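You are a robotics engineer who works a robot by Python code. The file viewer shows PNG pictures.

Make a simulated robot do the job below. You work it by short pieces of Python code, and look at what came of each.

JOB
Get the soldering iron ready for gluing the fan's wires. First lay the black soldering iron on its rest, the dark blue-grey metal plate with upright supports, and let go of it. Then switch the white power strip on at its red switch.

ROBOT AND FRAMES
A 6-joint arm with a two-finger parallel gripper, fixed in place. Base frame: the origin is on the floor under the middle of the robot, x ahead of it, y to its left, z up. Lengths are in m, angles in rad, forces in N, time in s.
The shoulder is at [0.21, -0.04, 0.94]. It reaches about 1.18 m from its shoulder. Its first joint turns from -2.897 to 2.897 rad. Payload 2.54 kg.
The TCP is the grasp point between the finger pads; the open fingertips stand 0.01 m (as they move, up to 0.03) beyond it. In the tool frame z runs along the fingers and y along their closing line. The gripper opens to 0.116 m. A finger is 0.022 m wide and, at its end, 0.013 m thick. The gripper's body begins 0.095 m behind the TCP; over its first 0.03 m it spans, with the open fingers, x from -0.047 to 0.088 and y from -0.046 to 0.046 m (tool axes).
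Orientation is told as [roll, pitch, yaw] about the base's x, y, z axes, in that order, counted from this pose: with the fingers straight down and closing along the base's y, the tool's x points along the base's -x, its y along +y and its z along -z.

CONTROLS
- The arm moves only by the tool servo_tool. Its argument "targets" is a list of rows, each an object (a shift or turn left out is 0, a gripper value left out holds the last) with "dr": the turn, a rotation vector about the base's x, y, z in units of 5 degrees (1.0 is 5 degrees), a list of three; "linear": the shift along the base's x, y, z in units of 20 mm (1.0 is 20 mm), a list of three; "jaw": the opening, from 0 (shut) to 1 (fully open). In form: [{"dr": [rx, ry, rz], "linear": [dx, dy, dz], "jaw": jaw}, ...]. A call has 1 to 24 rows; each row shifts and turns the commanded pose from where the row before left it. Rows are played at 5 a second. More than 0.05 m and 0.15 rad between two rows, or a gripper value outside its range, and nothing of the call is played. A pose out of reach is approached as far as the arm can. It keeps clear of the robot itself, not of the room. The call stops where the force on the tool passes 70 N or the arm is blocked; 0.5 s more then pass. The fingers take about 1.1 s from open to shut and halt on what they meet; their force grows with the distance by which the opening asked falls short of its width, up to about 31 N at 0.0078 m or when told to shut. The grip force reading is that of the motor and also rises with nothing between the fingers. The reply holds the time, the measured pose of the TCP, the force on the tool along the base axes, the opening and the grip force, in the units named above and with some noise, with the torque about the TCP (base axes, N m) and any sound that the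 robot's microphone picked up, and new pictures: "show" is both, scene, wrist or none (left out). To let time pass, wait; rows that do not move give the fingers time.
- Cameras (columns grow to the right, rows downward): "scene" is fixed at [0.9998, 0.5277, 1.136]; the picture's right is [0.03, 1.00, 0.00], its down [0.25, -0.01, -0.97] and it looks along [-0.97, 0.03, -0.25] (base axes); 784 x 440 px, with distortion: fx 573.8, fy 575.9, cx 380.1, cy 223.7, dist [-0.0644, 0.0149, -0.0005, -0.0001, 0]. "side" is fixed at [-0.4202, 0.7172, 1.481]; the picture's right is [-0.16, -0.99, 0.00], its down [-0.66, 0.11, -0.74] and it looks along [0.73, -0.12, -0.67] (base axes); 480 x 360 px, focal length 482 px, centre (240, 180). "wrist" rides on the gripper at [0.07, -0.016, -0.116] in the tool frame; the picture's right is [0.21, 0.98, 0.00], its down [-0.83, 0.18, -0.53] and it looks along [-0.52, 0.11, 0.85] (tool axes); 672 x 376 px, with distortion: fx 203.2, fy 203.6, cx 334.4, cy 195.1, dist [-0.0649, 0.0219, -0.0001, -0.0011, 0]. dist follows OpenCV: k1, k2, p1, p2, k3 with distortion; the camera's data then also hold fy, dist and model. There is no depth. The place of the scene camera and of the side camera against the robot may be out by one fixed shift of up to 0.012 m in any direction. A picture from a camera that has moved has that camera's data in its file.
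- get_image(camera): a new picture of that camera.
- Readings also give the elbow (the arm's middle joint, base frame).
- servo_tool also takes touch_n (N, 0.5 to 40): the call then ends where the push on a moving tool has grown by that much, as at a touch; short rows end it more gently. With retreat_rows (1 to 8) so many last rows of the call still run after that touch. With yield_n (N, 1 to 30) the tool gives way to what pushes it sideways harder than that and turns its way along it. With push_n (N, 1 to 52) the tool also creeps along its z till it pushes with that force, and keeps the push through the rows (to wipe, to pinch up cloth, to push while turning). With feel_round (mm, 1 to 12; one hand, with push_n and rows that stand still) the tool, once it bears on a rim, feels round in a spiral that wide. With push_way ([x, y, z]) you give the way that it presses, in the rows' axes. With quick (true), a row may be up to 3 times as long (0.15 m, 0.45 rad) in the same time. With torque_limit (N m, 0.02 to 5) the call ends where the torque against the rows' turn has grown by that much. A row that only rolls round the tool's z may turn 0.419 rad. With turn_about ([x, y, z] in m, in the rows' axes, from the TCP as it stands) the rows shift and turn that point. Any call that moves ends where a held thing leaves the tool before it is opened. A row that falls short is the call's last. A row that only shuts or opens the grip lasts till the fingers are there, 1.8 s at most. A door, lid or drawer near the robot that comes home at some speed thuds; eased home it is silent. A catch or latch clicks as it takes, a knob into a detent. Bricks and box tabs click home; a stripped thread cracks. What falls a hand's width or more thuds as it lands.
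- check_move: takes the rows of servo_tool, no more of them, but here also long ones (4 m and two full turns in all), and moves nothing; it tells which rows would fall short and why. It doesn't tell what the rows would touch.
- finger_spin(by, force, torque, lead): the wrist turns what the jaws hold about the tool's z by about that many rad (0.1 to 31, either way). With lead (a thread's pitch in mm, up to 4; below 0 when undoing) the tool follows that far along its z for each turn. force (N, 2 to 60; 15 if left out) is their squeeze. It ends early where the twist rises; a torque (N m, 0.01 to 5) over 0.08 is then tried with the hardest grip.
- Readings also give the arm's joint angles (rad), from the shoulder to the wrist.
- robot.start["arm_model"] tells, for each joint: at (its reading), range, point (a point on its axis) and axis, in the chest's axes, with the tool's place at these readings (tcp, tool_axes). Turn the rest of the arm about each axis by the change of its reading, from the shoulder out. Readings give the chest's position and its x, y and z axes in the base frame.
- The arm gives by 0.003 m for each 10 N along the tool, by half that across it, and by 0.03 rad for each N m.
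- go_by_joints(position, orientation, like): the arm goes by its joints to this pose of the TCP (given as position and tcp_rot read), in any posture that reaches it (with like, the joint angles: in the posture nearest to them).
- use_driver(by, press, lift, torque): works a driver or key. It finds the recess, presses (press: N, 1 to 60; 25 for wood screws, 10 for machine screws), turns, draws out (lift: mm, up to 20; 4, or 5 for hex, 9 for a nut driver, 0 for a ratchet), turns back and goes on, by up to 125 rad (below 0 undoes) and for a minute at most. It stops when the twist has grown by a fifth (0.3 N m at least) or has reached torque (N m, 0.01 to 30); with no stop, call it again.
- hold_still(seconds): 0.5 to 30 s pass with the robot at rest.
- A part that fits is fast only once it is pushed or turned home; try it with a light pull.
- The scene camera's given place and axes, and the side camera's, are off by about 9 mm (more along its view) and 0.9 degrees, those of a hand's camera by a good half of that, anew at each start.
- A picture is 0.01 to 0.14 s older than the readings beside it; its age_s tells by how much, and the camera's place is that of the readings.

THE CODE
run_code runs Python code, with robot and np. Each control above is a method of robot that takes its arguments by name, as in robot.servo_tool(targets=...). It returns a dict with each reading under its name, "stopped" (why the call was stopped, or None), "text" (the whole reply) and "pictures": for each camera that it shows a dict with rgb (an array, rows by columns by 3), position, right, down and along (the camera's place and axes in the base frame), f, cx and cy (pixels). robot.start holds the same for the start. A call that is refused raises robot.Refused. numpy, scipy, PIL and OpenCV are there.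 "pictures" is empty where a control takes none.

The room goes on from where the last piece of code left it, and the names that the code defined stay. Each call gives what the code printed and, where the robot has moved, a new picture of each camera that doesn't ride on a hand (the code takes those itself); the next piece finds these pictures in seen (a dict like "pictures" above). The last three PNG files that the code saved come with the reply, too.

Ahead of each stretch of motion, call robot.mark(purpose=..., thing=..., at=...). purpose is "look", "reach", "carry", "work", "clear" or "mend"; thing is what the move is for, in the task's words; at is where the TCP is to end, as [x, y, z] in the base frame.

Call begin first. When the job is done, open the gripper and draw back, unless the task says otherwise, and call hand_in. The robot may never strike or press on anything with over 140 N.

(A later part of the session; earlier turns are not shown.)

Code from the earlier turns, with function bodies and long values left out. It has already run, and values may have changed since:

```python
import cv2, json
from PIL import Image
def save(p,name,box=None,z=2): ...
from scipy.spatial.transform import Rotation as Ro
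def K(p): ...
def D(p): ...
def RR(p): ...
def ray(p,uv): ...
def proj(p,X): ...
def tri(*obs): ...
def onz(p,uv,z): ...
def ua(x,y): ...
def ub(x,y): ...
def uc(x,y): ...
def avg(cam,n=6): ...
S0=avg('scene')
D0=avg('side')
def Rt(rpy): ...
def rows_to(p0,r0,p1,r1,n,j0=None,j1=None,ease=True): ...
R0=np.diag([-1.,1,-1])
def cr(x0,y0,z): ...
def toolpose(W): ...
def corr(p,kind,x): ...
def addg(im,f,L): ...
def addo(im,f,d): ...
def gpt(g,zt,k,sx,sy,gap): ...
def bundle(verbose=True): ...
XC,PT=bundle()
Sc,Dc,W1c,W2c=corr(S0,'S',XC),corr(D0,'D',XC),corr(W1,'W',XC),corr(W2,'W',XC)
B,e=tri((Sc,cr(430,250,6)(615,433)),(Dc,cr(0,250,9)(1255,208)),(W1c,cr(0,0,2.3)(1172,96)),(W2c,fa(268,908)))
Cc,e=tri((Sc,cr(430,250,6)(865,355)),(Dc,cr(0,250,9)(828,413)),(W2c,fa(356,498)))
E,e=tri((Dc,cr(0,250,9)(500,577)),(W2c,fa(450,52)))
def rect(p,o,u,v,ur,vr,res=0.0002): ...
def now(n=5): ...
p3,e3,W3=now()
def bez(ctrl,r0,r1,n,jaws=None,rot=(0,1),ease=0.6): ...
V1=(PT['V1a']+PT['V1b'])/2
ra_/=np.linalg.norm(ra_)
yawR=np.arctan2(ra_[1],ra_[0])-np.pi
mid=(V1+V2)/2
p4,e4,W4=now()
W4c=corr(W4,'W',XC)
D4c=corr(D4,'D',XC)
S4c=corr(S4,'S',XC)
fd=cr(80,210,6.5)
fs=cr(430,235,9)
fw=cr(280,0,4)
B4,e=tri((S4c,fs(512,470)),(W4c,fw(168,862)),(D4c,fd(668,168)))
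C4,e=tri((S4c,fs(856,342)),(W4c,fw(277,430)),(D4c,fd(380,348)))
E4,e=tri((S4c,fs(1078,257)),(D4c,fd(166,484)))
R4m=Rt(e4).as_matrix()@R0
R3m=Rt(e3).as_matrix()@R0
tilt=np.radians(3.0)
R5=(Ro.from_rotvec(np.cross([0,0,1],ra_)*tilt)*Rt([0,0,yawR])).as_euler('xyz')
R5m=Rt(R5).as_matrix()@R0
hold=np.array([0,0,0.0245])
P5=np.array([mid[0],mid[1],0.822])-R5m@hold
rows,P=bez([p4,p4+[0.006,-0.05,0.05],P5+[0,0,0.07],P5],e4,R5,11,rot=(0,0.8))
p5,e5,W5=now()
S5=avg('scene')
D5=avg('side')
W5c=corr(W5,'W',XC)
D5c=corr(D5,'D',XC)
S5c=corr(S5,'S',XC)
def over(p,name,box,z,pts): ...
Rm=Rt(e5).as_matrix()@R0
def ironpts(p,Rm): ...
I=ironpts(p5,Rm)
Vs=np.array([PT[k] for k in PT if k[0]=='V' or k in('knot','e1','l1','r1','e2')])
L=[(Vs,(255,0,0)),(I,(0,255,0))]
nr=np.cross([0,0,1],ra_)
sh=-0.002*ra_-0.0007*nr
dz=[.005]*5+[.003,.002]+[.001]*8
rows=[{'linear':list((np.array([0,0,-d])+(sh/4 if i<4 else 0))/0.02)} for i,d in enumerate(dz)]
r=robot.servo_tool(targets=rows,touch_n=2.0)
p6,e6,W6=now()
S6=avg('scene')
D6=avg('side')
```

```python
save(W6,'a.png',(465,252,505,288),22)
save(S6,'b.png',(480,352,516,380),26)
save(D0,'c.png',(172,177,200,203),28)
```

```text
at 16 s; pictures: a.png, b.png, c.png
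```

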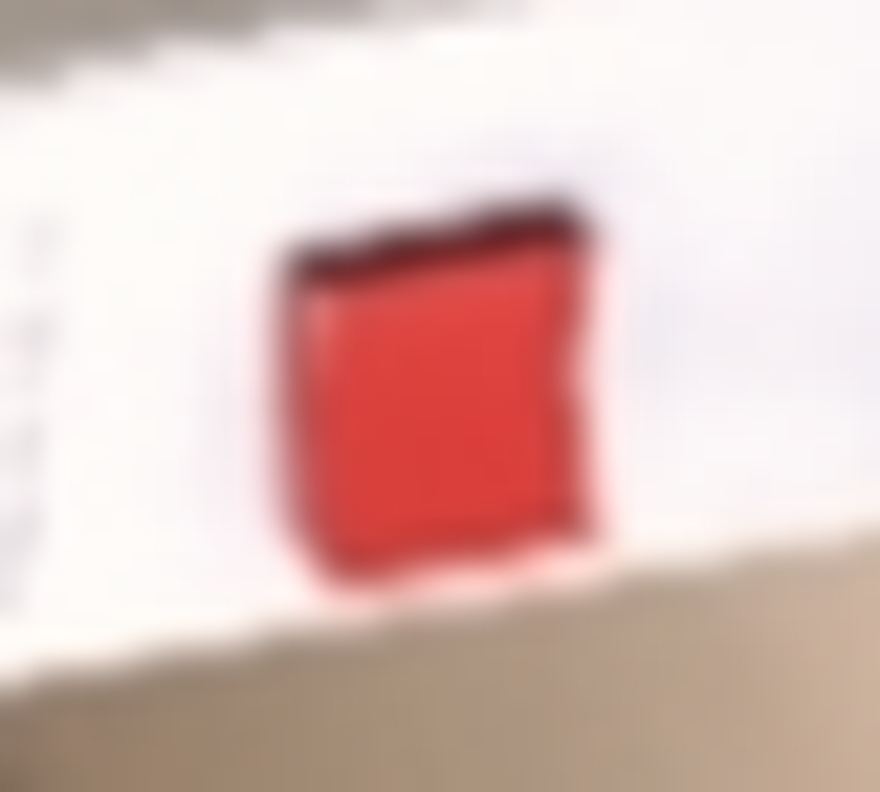

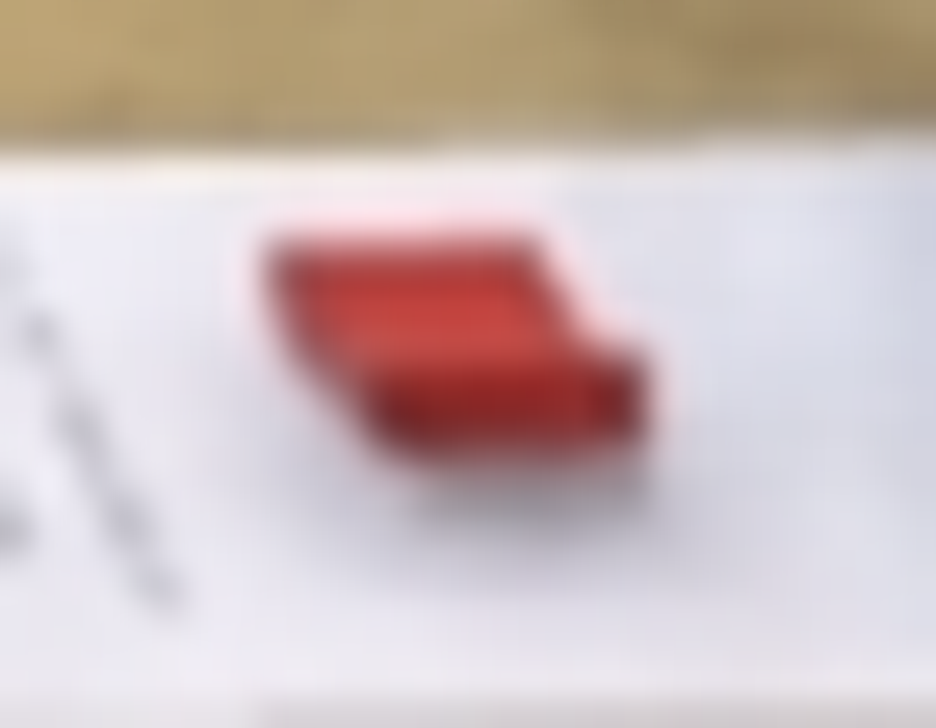

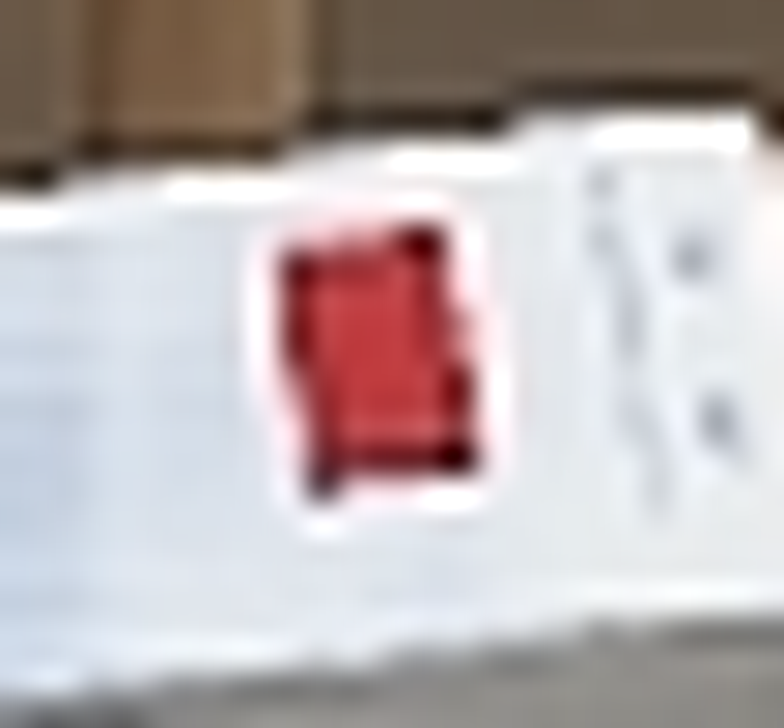

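```python
W6c=corr(W6,'W',XC)
fw=cr(465,252,22);fs=cr(480,352,26);fd=cr(172,177,28)
SW={}
for k,(w_,s_,d_) in {'-x-y':((300,292),(265,240),(472,438)),'-x+y':((592,238),(540,236),(305,452)),'+x-y':((335,595),(375,368),(445,226)),'+x+y':((605,545),(650,352),(277,250))}.items():
    X,e=tri((W6c,fw(*w_)),(Sc,fs(*s_)),(Dc,fd(*d_)));SW[k]=X;print(k,X,np.round(e,4))
f10=cr(460,335,10)
print('strip corners',onz(Sc,f10(90,235),0.786),onz(Sc,f10(185,455),0.786))
print('plug slot',tri((Sc,f10(795,192)),(W1c,cr(400,130,7)(630,645))))
print('plug edge',tri((Sc,f10(614,190)),(Dc,ub(765,165))),onz(Sc,f10(632,300),0.787),onz(W1c,cr(400,130,7)(482,575),0.787))
```

```text
-x-y [0.3304 0.6969 0.7889] [0.0018 0.0008 0.0015]
-x+y [0.3305 0.7104 0.789 ] [0.0015 0.0008 0.0009]
+x-y [0.3506 0.6974 0.7931] [0.0008 0.0003 0.0008]
+x+y [0.35   0.7107 0.7933] [0.0009 0.0005 0.0005]
strip corners [0.3149 0.6725 0.786 ] [0.3721 0.6729 0.786 ]
plug slot (array([0.3514, 0.754 , 0.8093]), [np.float64(0.0002620497211099311), np.float64(0.00026204972110997114)])
plug edge (array([0.3394, 0.7351, 0.8039]), [np.float64(0.0007401850045111594), np.float64(0.0007401850045114131)]) [0.3371 0.7388 0.787 ] [0.3441 0.7383 0.787 ]
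at 16 s; pictures: none, as the robot has not moved
```

```python
robot.mark(purpose='clear',thing='black soldering iron',at=[0.174,0.575,0.814])
d=-0.0009*nr+np.array([0,0,-0.001])
r=robot.servo_tool(targets=[{'linear':list(d/0.02)},{'jaw':0.28}]);print(r['text'])
p7,e7,W7=now();S7=avg('scene');D7=avg('side');print(p7,e7)
save(W7,'a.png',None,2.3)
save(S7,'b.png',(330,250,470,360),8)
save(D7,'c.png',(190,200,320,360),6)
```

```text
clock: 17.1
position: [0.1745, 0.575, 0.8147]
tcp_rot: [-0.002, -0.05, -0.528]
ft_force: [1.1, -0.1, 0.2]
wrist_torque: [0.01, 0.01, 0.02]
finger_gap: 0.032
finger_force: 0.1
joint angles: [-1.646, 0.536, 0.0, 2.297, -0.04, 1.6, 2.173]
elbow: [0.1941, 0.1835, 1.3234]
joints allow a turn about the tool's z of: [0.698, -5.061]
chest position: [0.2113, 0.0019, 0.9388]
chest axes: [[1.0, 0.0, -0.0004], [0.0, 1.0, -0.0015], [0.0004, 0.0015, 1.0]]
[0.1747 0.5754 0.8132] [-0.0038 -0.053  -0.5273]
at 18 s; pictures: scene, side, a.png, b.png, c.png
```

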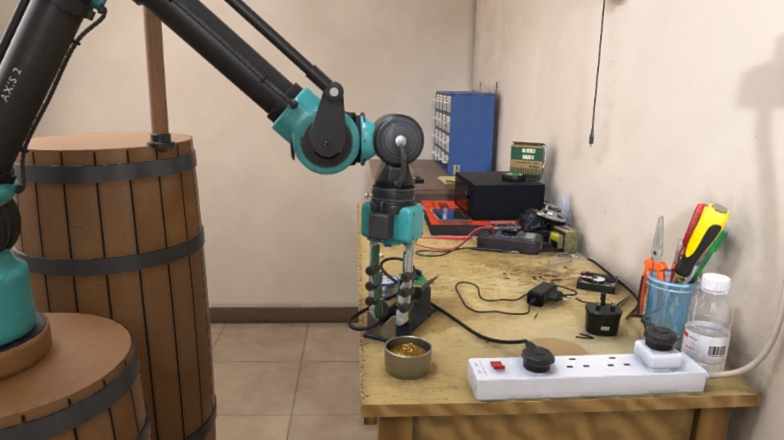

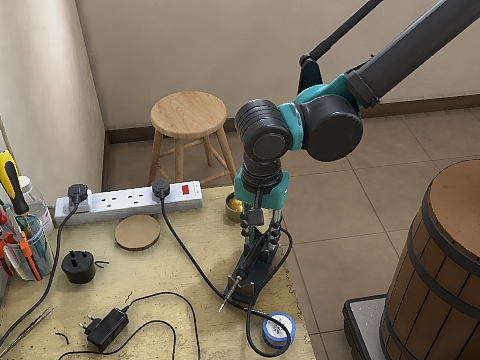

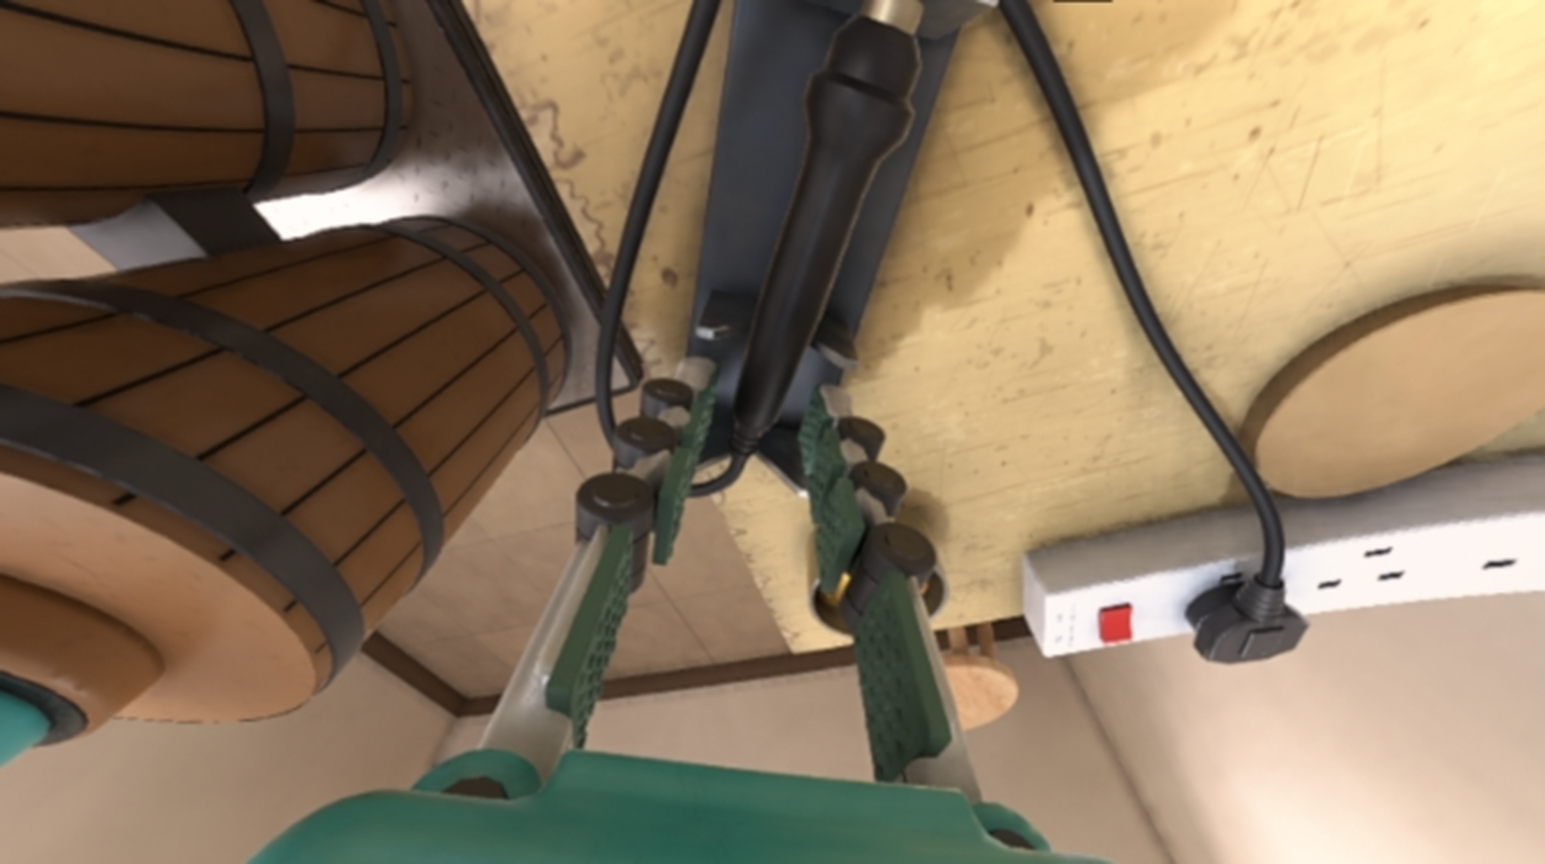

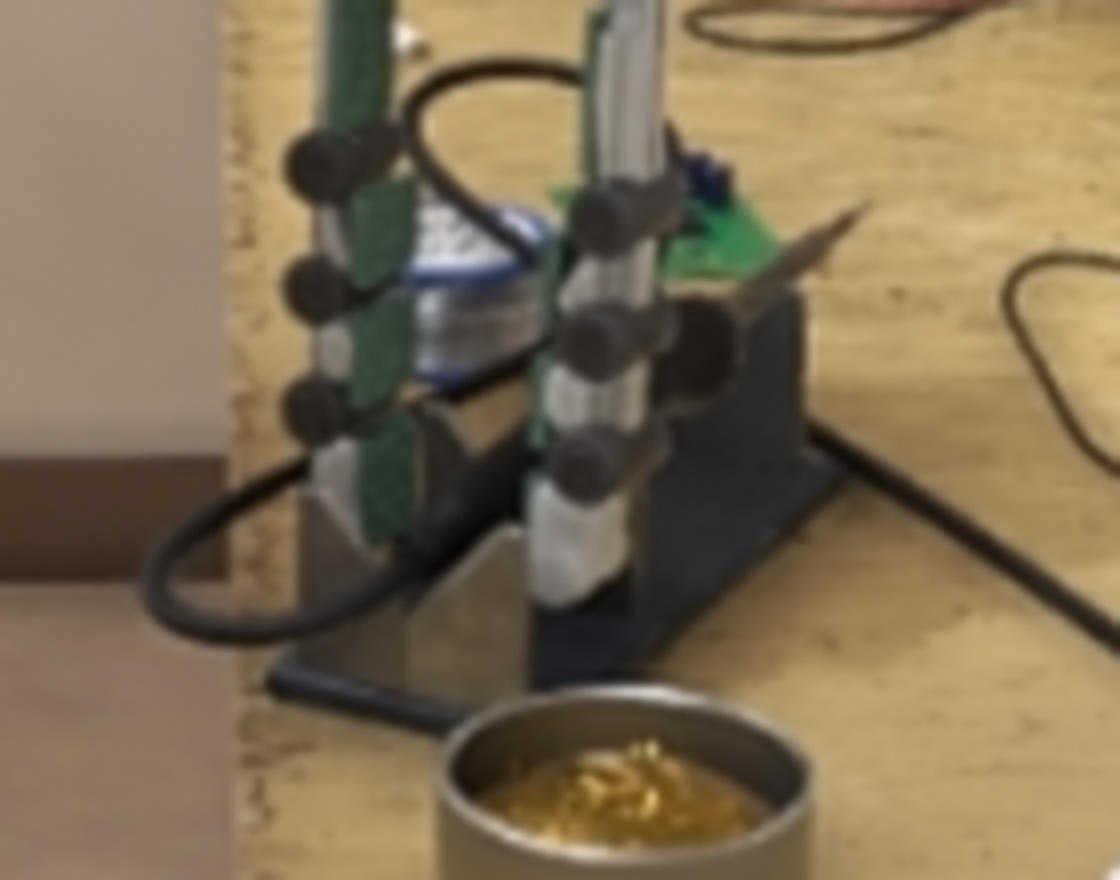

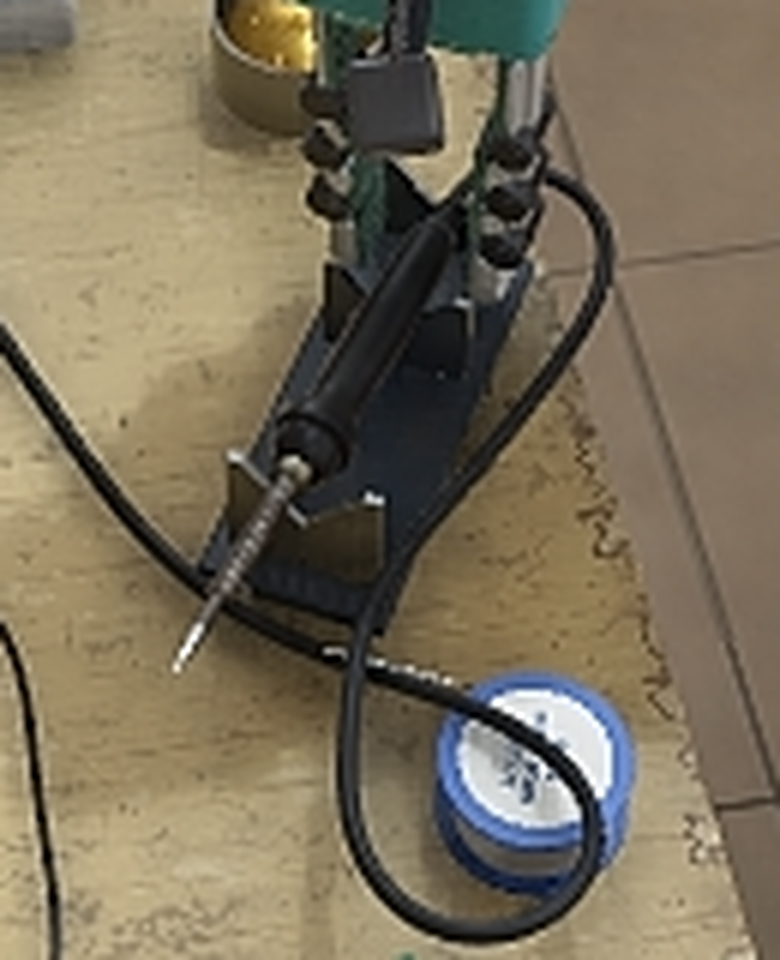

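```python
import time
r=robot.hold_still(seconds=1.0);print(r['text'])
p8,e8,W8=now();S8=avg('scene');D8=avg('side');print(p8,e8)
print(np.abs(W8['rgb'].astype(int)-W7['rgb']).mean(2).max(),np.abs(D8['rgb'].astype(int)-D7['rgb']).mean(2).max())
save(W8,'a.png',(240,0,460,260),4.5)
save(S8,'b.png',(330,250,470,360),10)
save(D8,'c.png',(190,200,320,360),8)
```

```text
clock: 18.5
position: [0.1748, 0.5748, 0.8144]
tcp_rot: [-0.002, -0.05, -0.528]
ft_force: [0.0, 0.4, 0.1]
mean force: [0.14, -0.05, -0.12]
wrist_torque: [-0.03, 0.01, 0.0]
finger_gap: 0.032
finger_force: 0.0
joint angles: [-1.644, 0.536, 0.0, 2.297, -0.04, 1.6, 2.173]
elbow: [0.1941, 0.1835, 1.3234]
chest position: [0.2113, 0.0019, 0.9388]
chest axes: [[1.0, 0.0, -0.0004], [0.0, 1.0, -0.0015], [0.0004, 0.0015, 1.0]]
[0.1747 0.5754 0.8133] [-0.0038 -0.053  -0.5273]
26.333333333333332 151.0
at 19 s; pictures: scene, side, a.png, b.png, c.png
```

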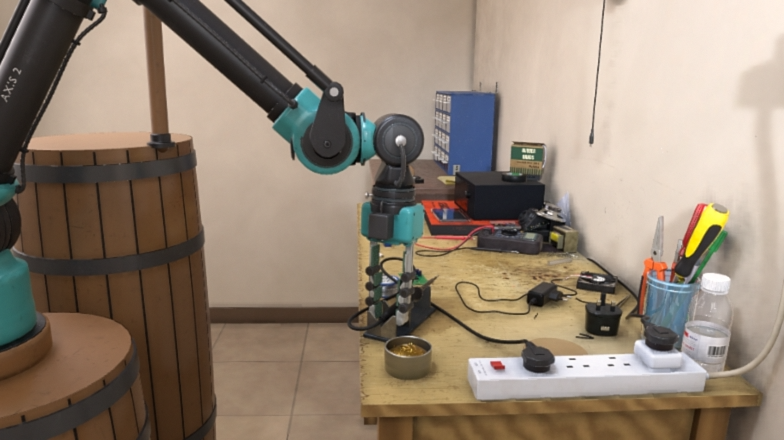

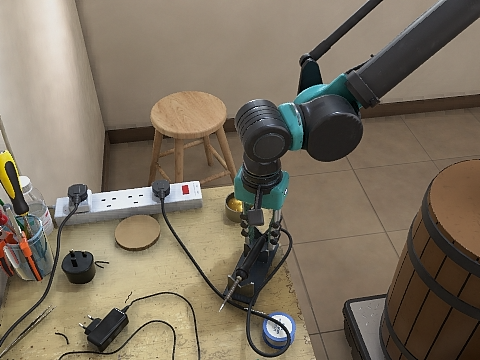

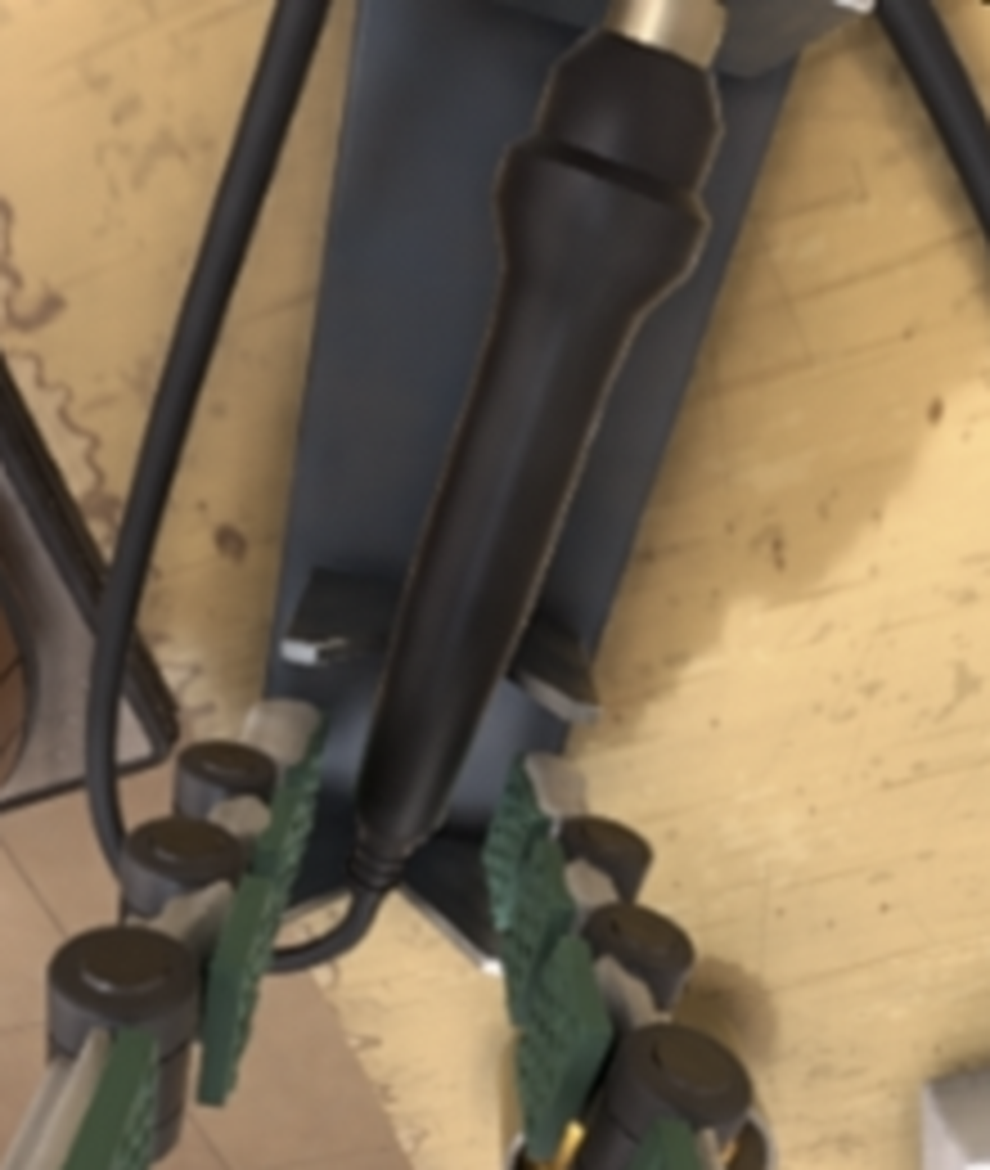

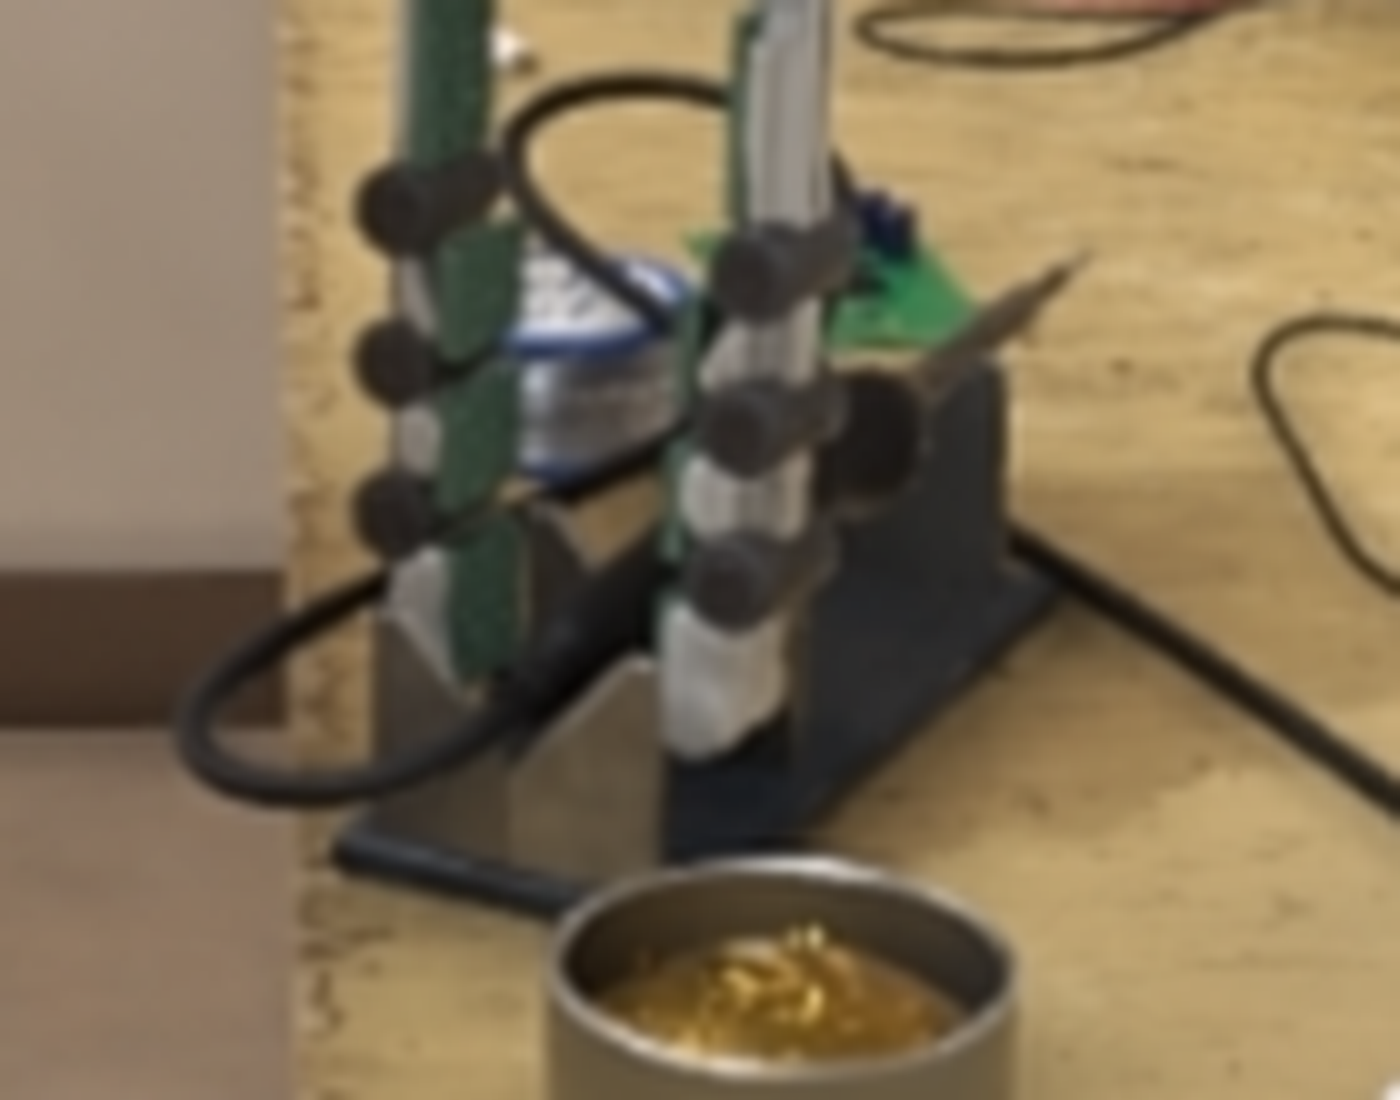

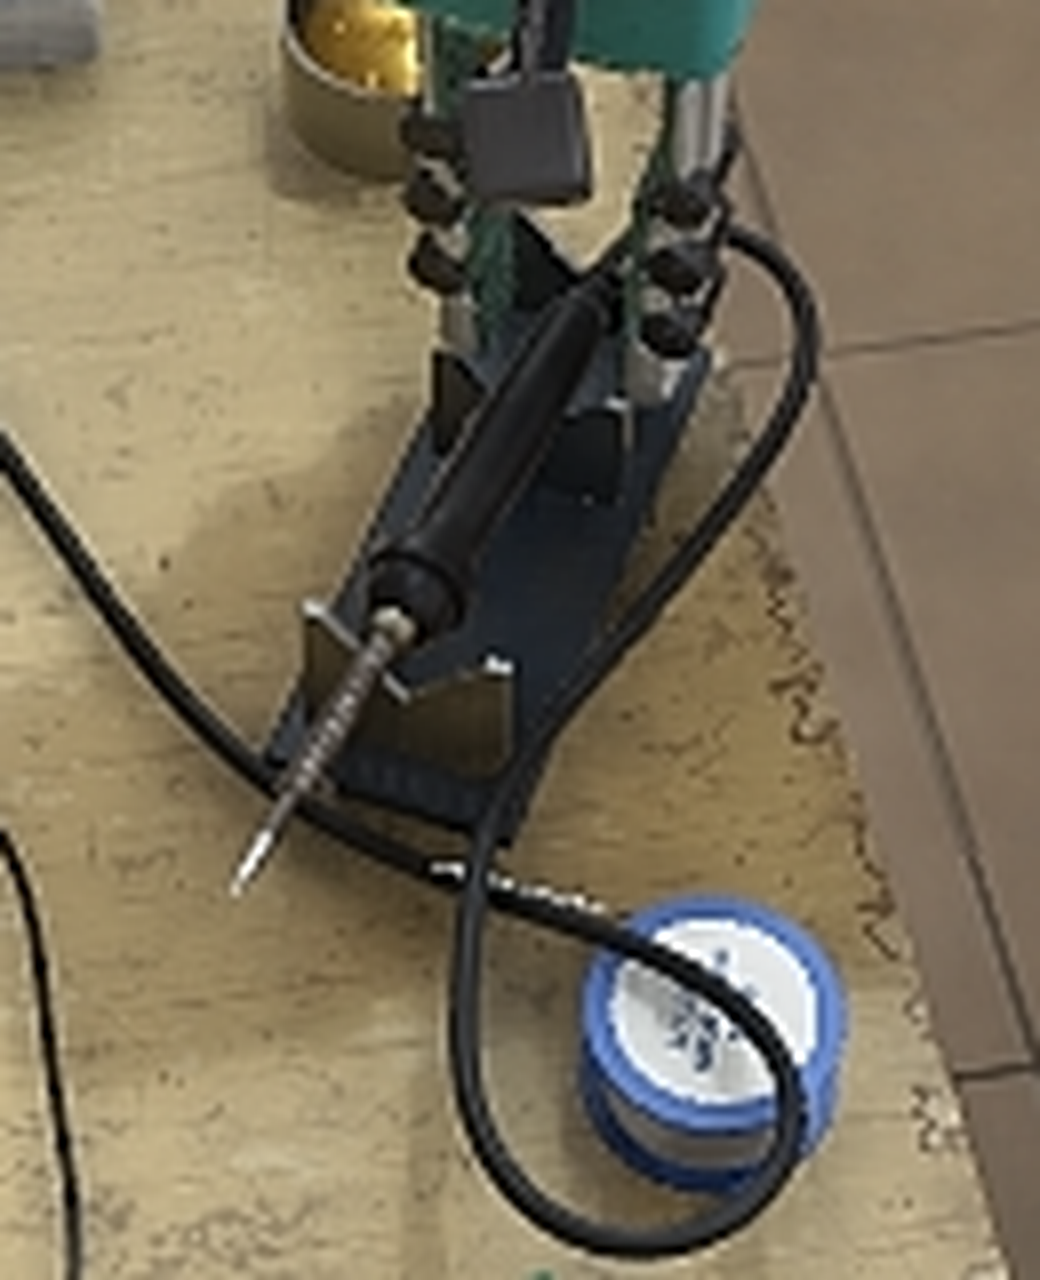

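```python
W8c=corr(W8,'W',XC);S8c=corr(S8,'S',XC);D8c=corr(D8,'D',XC)
fw=cr(240,0,4.5);fs=cr(330,250,10);fd=cr(190,200,8)
def rel(X): return np.array([(X-V1)@ra_,(X-V1)@nr,X[2]])
T8,e=tri((S8c,fs(1090,255)),(D8c,fd(234,895)));print('tip',rel(T8),np.round(e,4))
C8,e=tri((S8c,fs(862,440)),(D8c,fd(420,585)),(W8c,fw(603,215)));print('collar',rel(C8),np.round(e,4))
B8,e=tri((D8c,fd(592,302)),(W8c,fw(397,825)),(S8c,fs(540,675)));print('back',rel(B8),np.round(e,4))
a8=(T8-C8)/np.linalg.norm(T8-C8);print('back extrap',rel(C8-0.092*a8))
for k in ('V1n','V2n','V3n','V3b'):print(k,rel(PT[k]))
def strip_(ps,box,z,name):
    ims=[np.array(Image.fromarray(p['rgb']).crop(box).resize((int((box[2]-box[0])*z),int((box[3]-box[1])*z)),Image.BICUBIC)) for p in ps]
    Image.fromarray(np.hstack(ims)).save(name)
strip_([D0,D5,D6,D7,D8],(255,305,302,355),7,'a.png')
strip_([D0,D6,D8],(210,215,300,330),6,'b.png')
strip_([S0,S6,S8],(355,250,445,350),6,'c.png')
```

```text
tip [ 0.203  -0.0113  0.8   ] [0.0001 0.0001]
collar [ 0.1112 -0.0057  0.7941] [0.0017 0.0014 0.0012]
back [0.0157 0.0028 0.7871] [0.0018 0.0026 0.0009]
back extrap [ 0.0195 -0.      0.7881]
V1n [ 0.0004 -0.      0.7787]
V2n [0.05   0.0005 0.7763]
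V3n [0.1322 0.     0.7821]
V3b [ 0.1321 -0.0215  0.8043]
at 19 s; pictures: a.png, b.png, c.png
```

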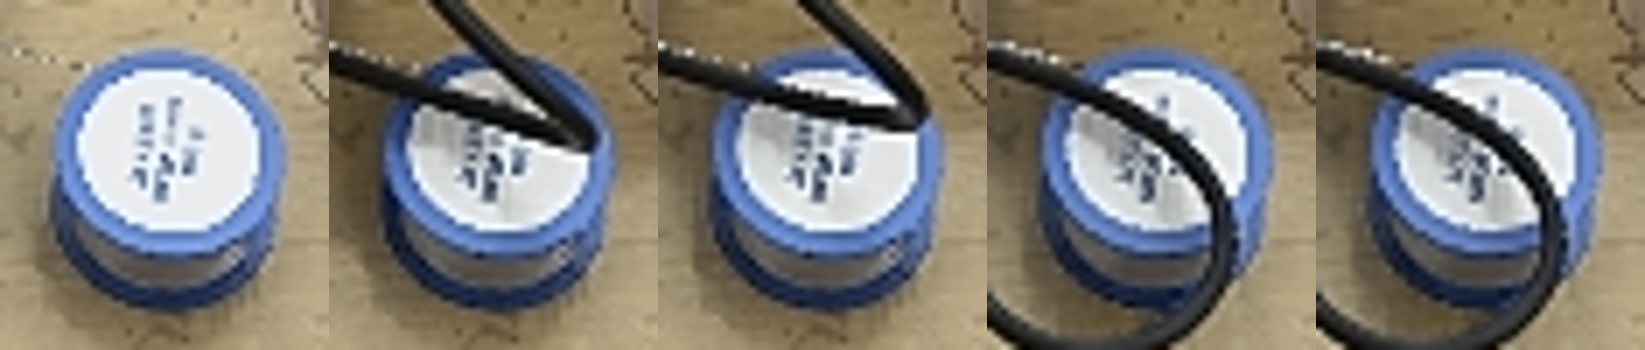

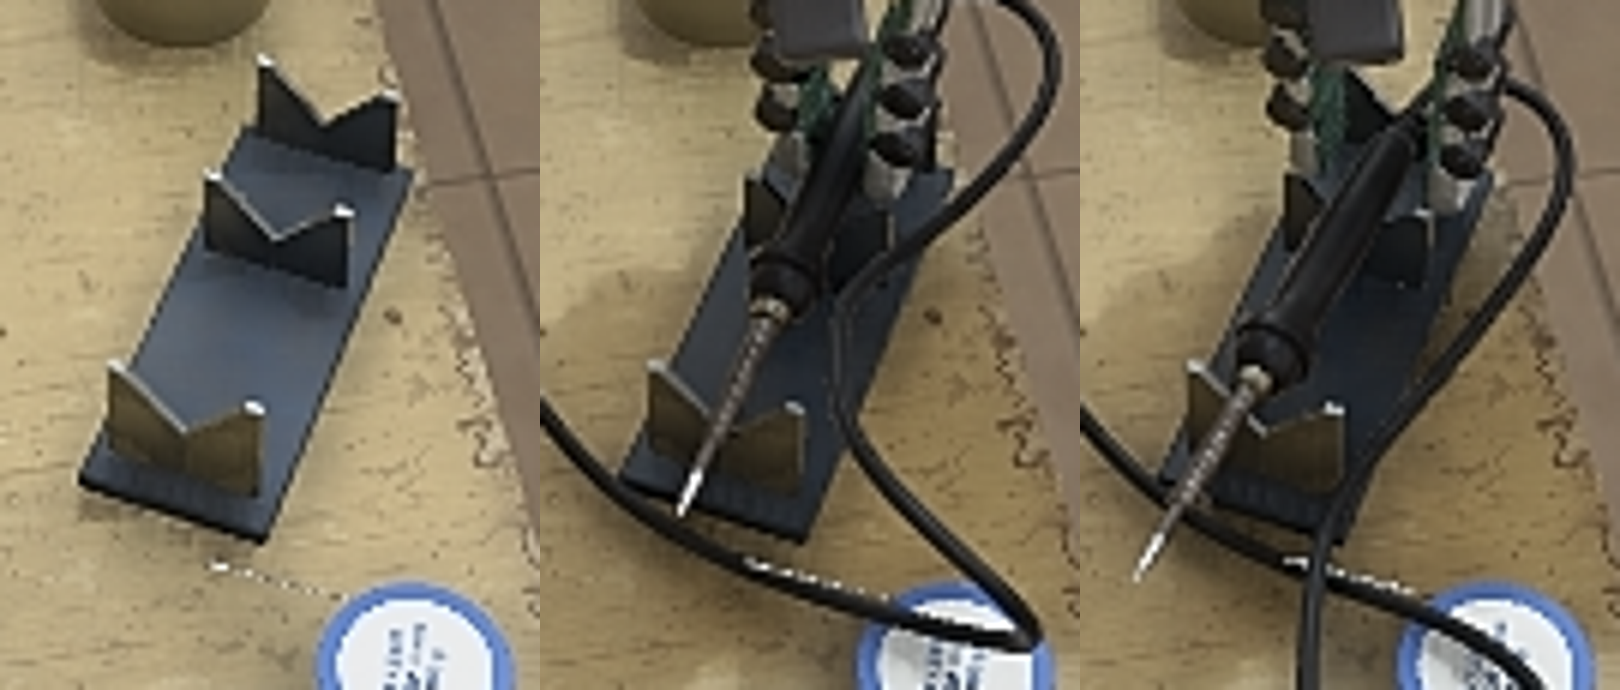

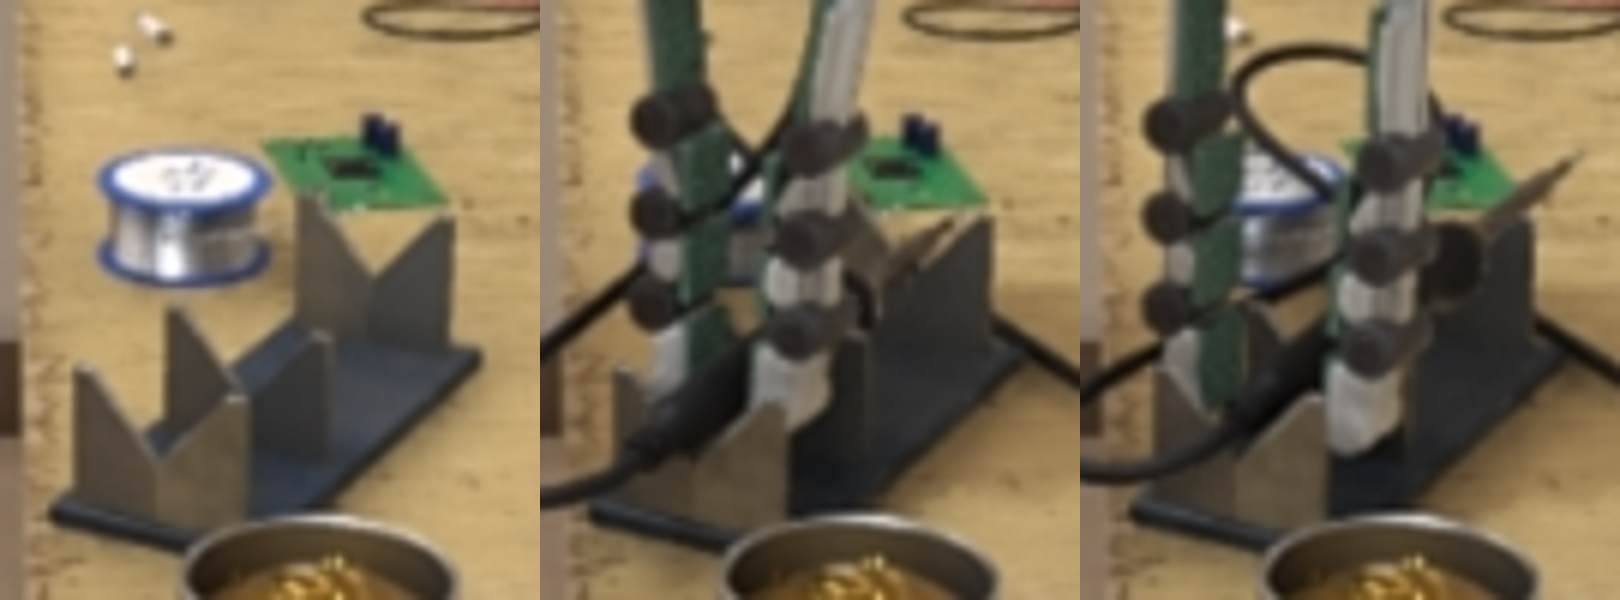

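```python
Fb=[]
for i in range(3):
    r=robot.hold_still(seconds=2.0);Fb.append(r['mean force']);print(r['mean force'],r['wrist_torque'])
p9,e9,W9=now();D9=avg('side');S9=avg('scene')
strip_([D8,D9],(200,215,310,360),6,'a.png')
strip_([S8,S9],(335,240,455,350),6,'b.png')
```

```text
[0.02, 0.07, 0.08] [-0.03, 0.01, -0.04]
[0.18, -0.06, -0.17] [0.01, -0.01, -0.01]
[0.01, 0.02, 0.03] [-0.02, -0.01, 0.0]
at 25 s; pictures: scene, side, a.png, b.png
```

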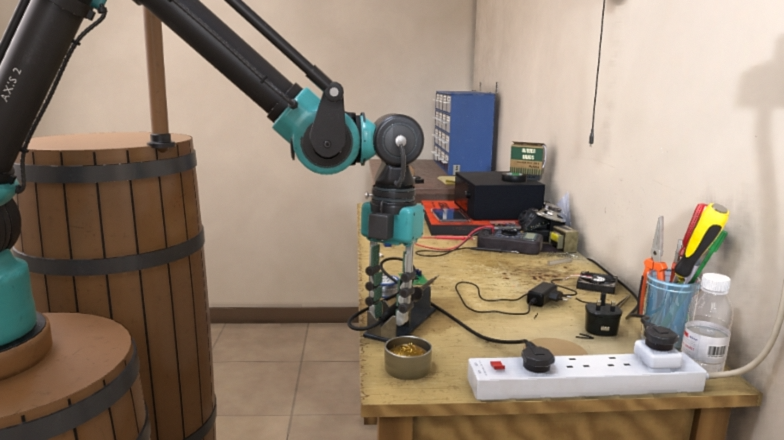

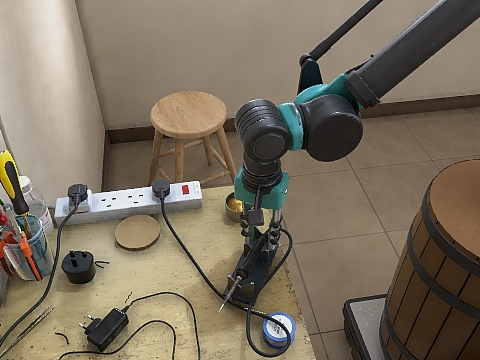

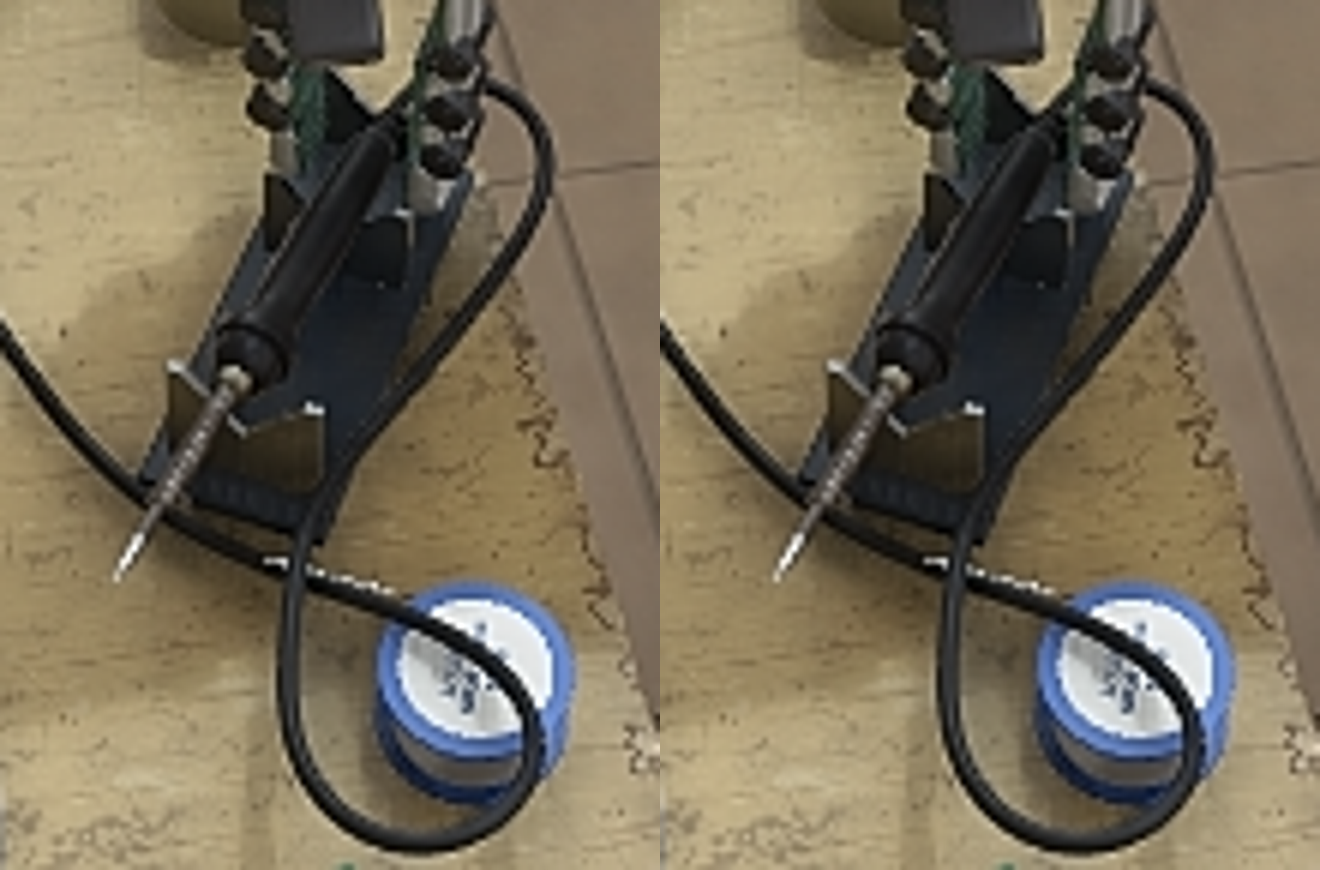

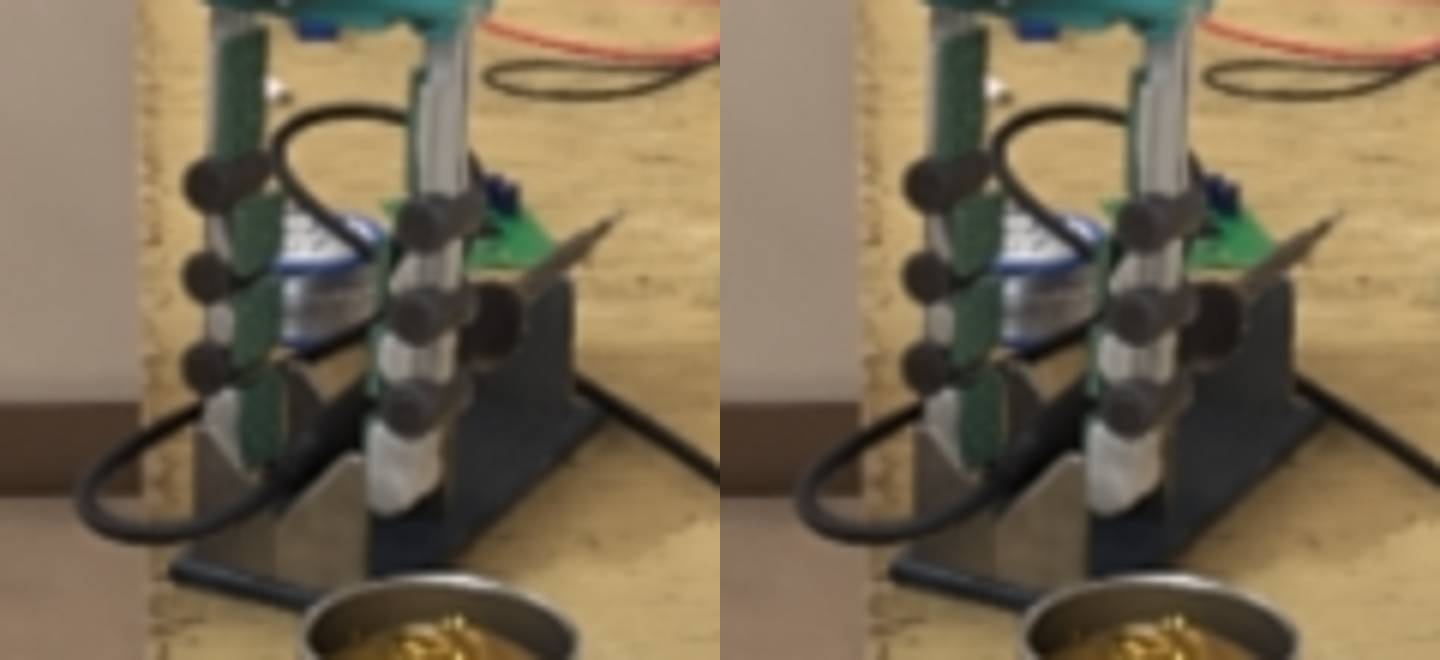

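```python
fw=cr(240,0,4.5);fd=cr(190,200,8)
wc=np.array([fw(*q) for q in [(115,860),(100,750),(125,580),(175,400),(235,200),(303,0)]])
wd=np.array([np.interp(np.linspace(0,len(wc)-1,200),range(len(wc)),wc[:,i]) for i in(0,1)]).T
for uv in [(790,420),(730,510),(660,600),(590,680),(545,740)]:
    best=min((tri((D8c,fd(*uv)),(W8c,tuple(w))) for w in wd),key=lambda t:t[1][0]);print(uv,rel(best[0]),round(best[1][0],4))
n8=np.cross(a8,[0,0,1]);n8/=np.linalg.norm(n8)
Bk=C8-0.092*a8
Image.fromarray(np.vstack([rect(p,Bk,a8,n8,(-0.04,0.2),(-0.06,0.04)) for p in(W8c,D8c)])).save('a.png')
print(np.degrees(np.arctan2(a8[1],a8[0])),np.degrees(np.arcsin(a8[2])))
```

```text
(790, 420) [0.0214 0.0562 0.7736] 0.0001
(730, 510) [0.0539 0.0511 0.7762] 0.0001
(660, 600) [0.085  0.0439 0.7775] 0.0001
(590, 680) [0.1131 0.0364 0.78  ] 0.0
(545, 740) [0.1253 0.0326 0.7721] 0.0024
146.3464237771728 3.6869372523239226
at 25 s; pictures: a.png
```

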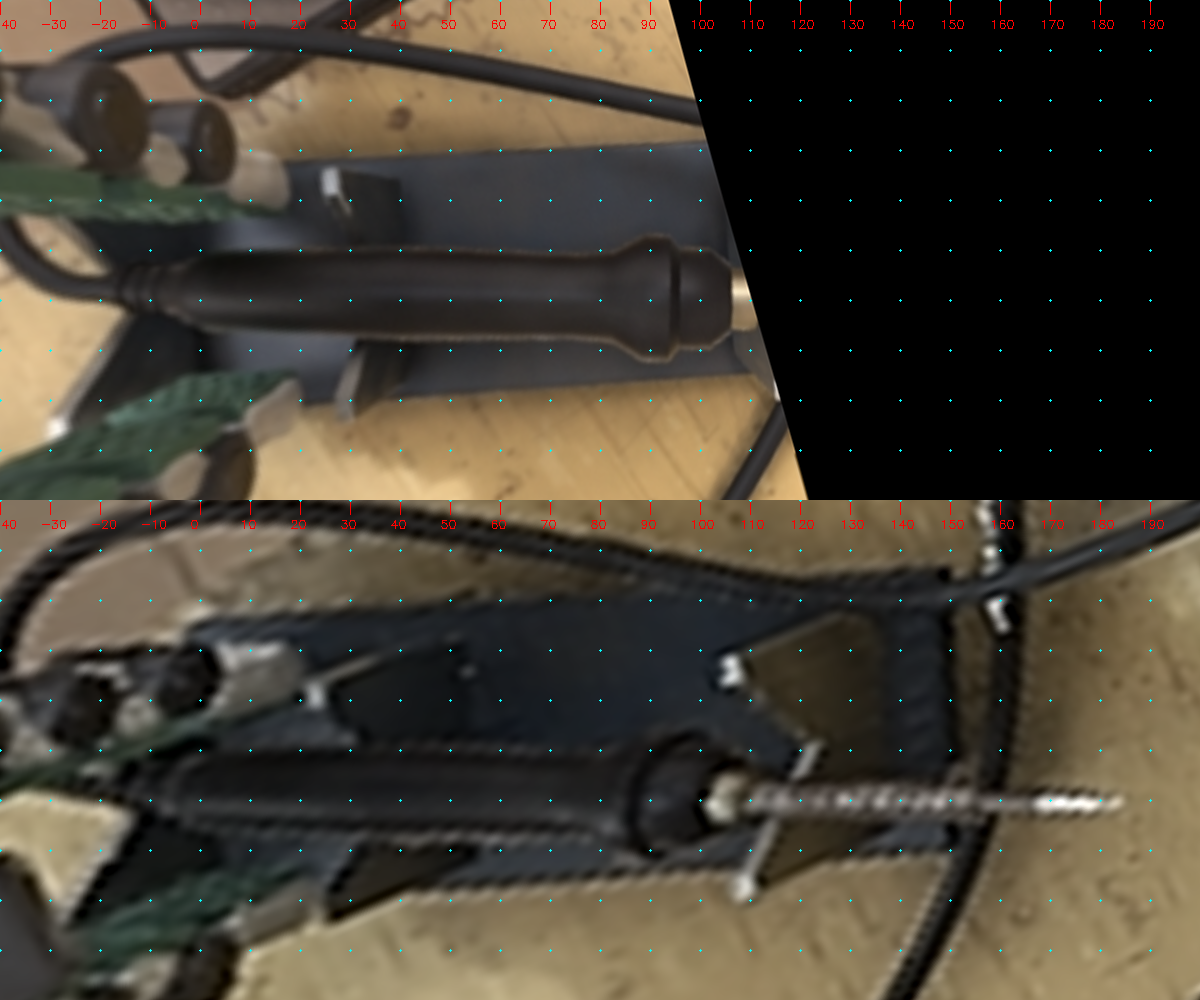

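```python
Gm=Bk+0.072*a8-0.0005*n8
P10=Gm+[0,0,0.0225];R10=[0,0,np.arctan2(a8[1],a8[0])-np.pi-0.005]
robot.mark(purpose='mend',thing='black soldering iron',at=list(P10))
rows,P=bez([p9,p9+[0,0,0.06],P10+[0,0,0.055],P10],e9,R10,11,rot=(0.25,0.8),ease=0.4)
print(np.array([rel(x) for x in P]))
r=robot.servo_tool(targets=rows);print(r['text'])
p10,e10,W10=now();print(P10,p10,e10)
save(W10,'a.png',(240,0,460,260),4)
```

```text
[[ 0.0246 -0.      0.8133]
 [ 0.025  -0.0001  0.8211]
 [ 0.0268 -0.0002  0.8306]
 [ 0.0311 -0.0004  0.841 ]
 [ 0.0389 -0.0009  0.8505]
 [ 0.0504 -0.0016  0.8565]
 [ 0.0635 -0.0023  0.8568]
 [ 0.0754 -0.003   0.8516]
 [ 0.0839 -0.0035  0.8427]
 [ 0.0887 -0.0038  0.8325]
 [ 0.0908 -0.0039  0.823 ]
 [ 0.0913 -0.0039  0.8153]]
clock: 27.1
position: [0.1196, 0.6128, 0.8167]
tcp_rot: [0.005, 0.004, -0.594]
ft_force: [-0.1, 0.1, 0.1]
wrist_torque: [-0.02, 0.01, 0.07]
finger_gap: 0.032
finger_force: 0.0
joint angles: [-1.709, 0.59, 0.0, 2.25, 0.0, 1.564, 2.302]
elbow: [0.1757, 0.2062, 1.3107]
joints allow a turn about the tool's z of: [0.698, -5.236]
chest position: [0.2112, 0.0021, 0.9388]
chest axes: [[1.0, 0.0, -0.0004], [0.0, 1.0, -0.0017], [0.0004, 0.0017, 1.0]]
[0.1189 0.6122 0.8153] [0.1192 0.6124 0.8143] [ 0.005   0.0035 -0.5921]
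at 27 s; pictures: scene, side, a.png
```

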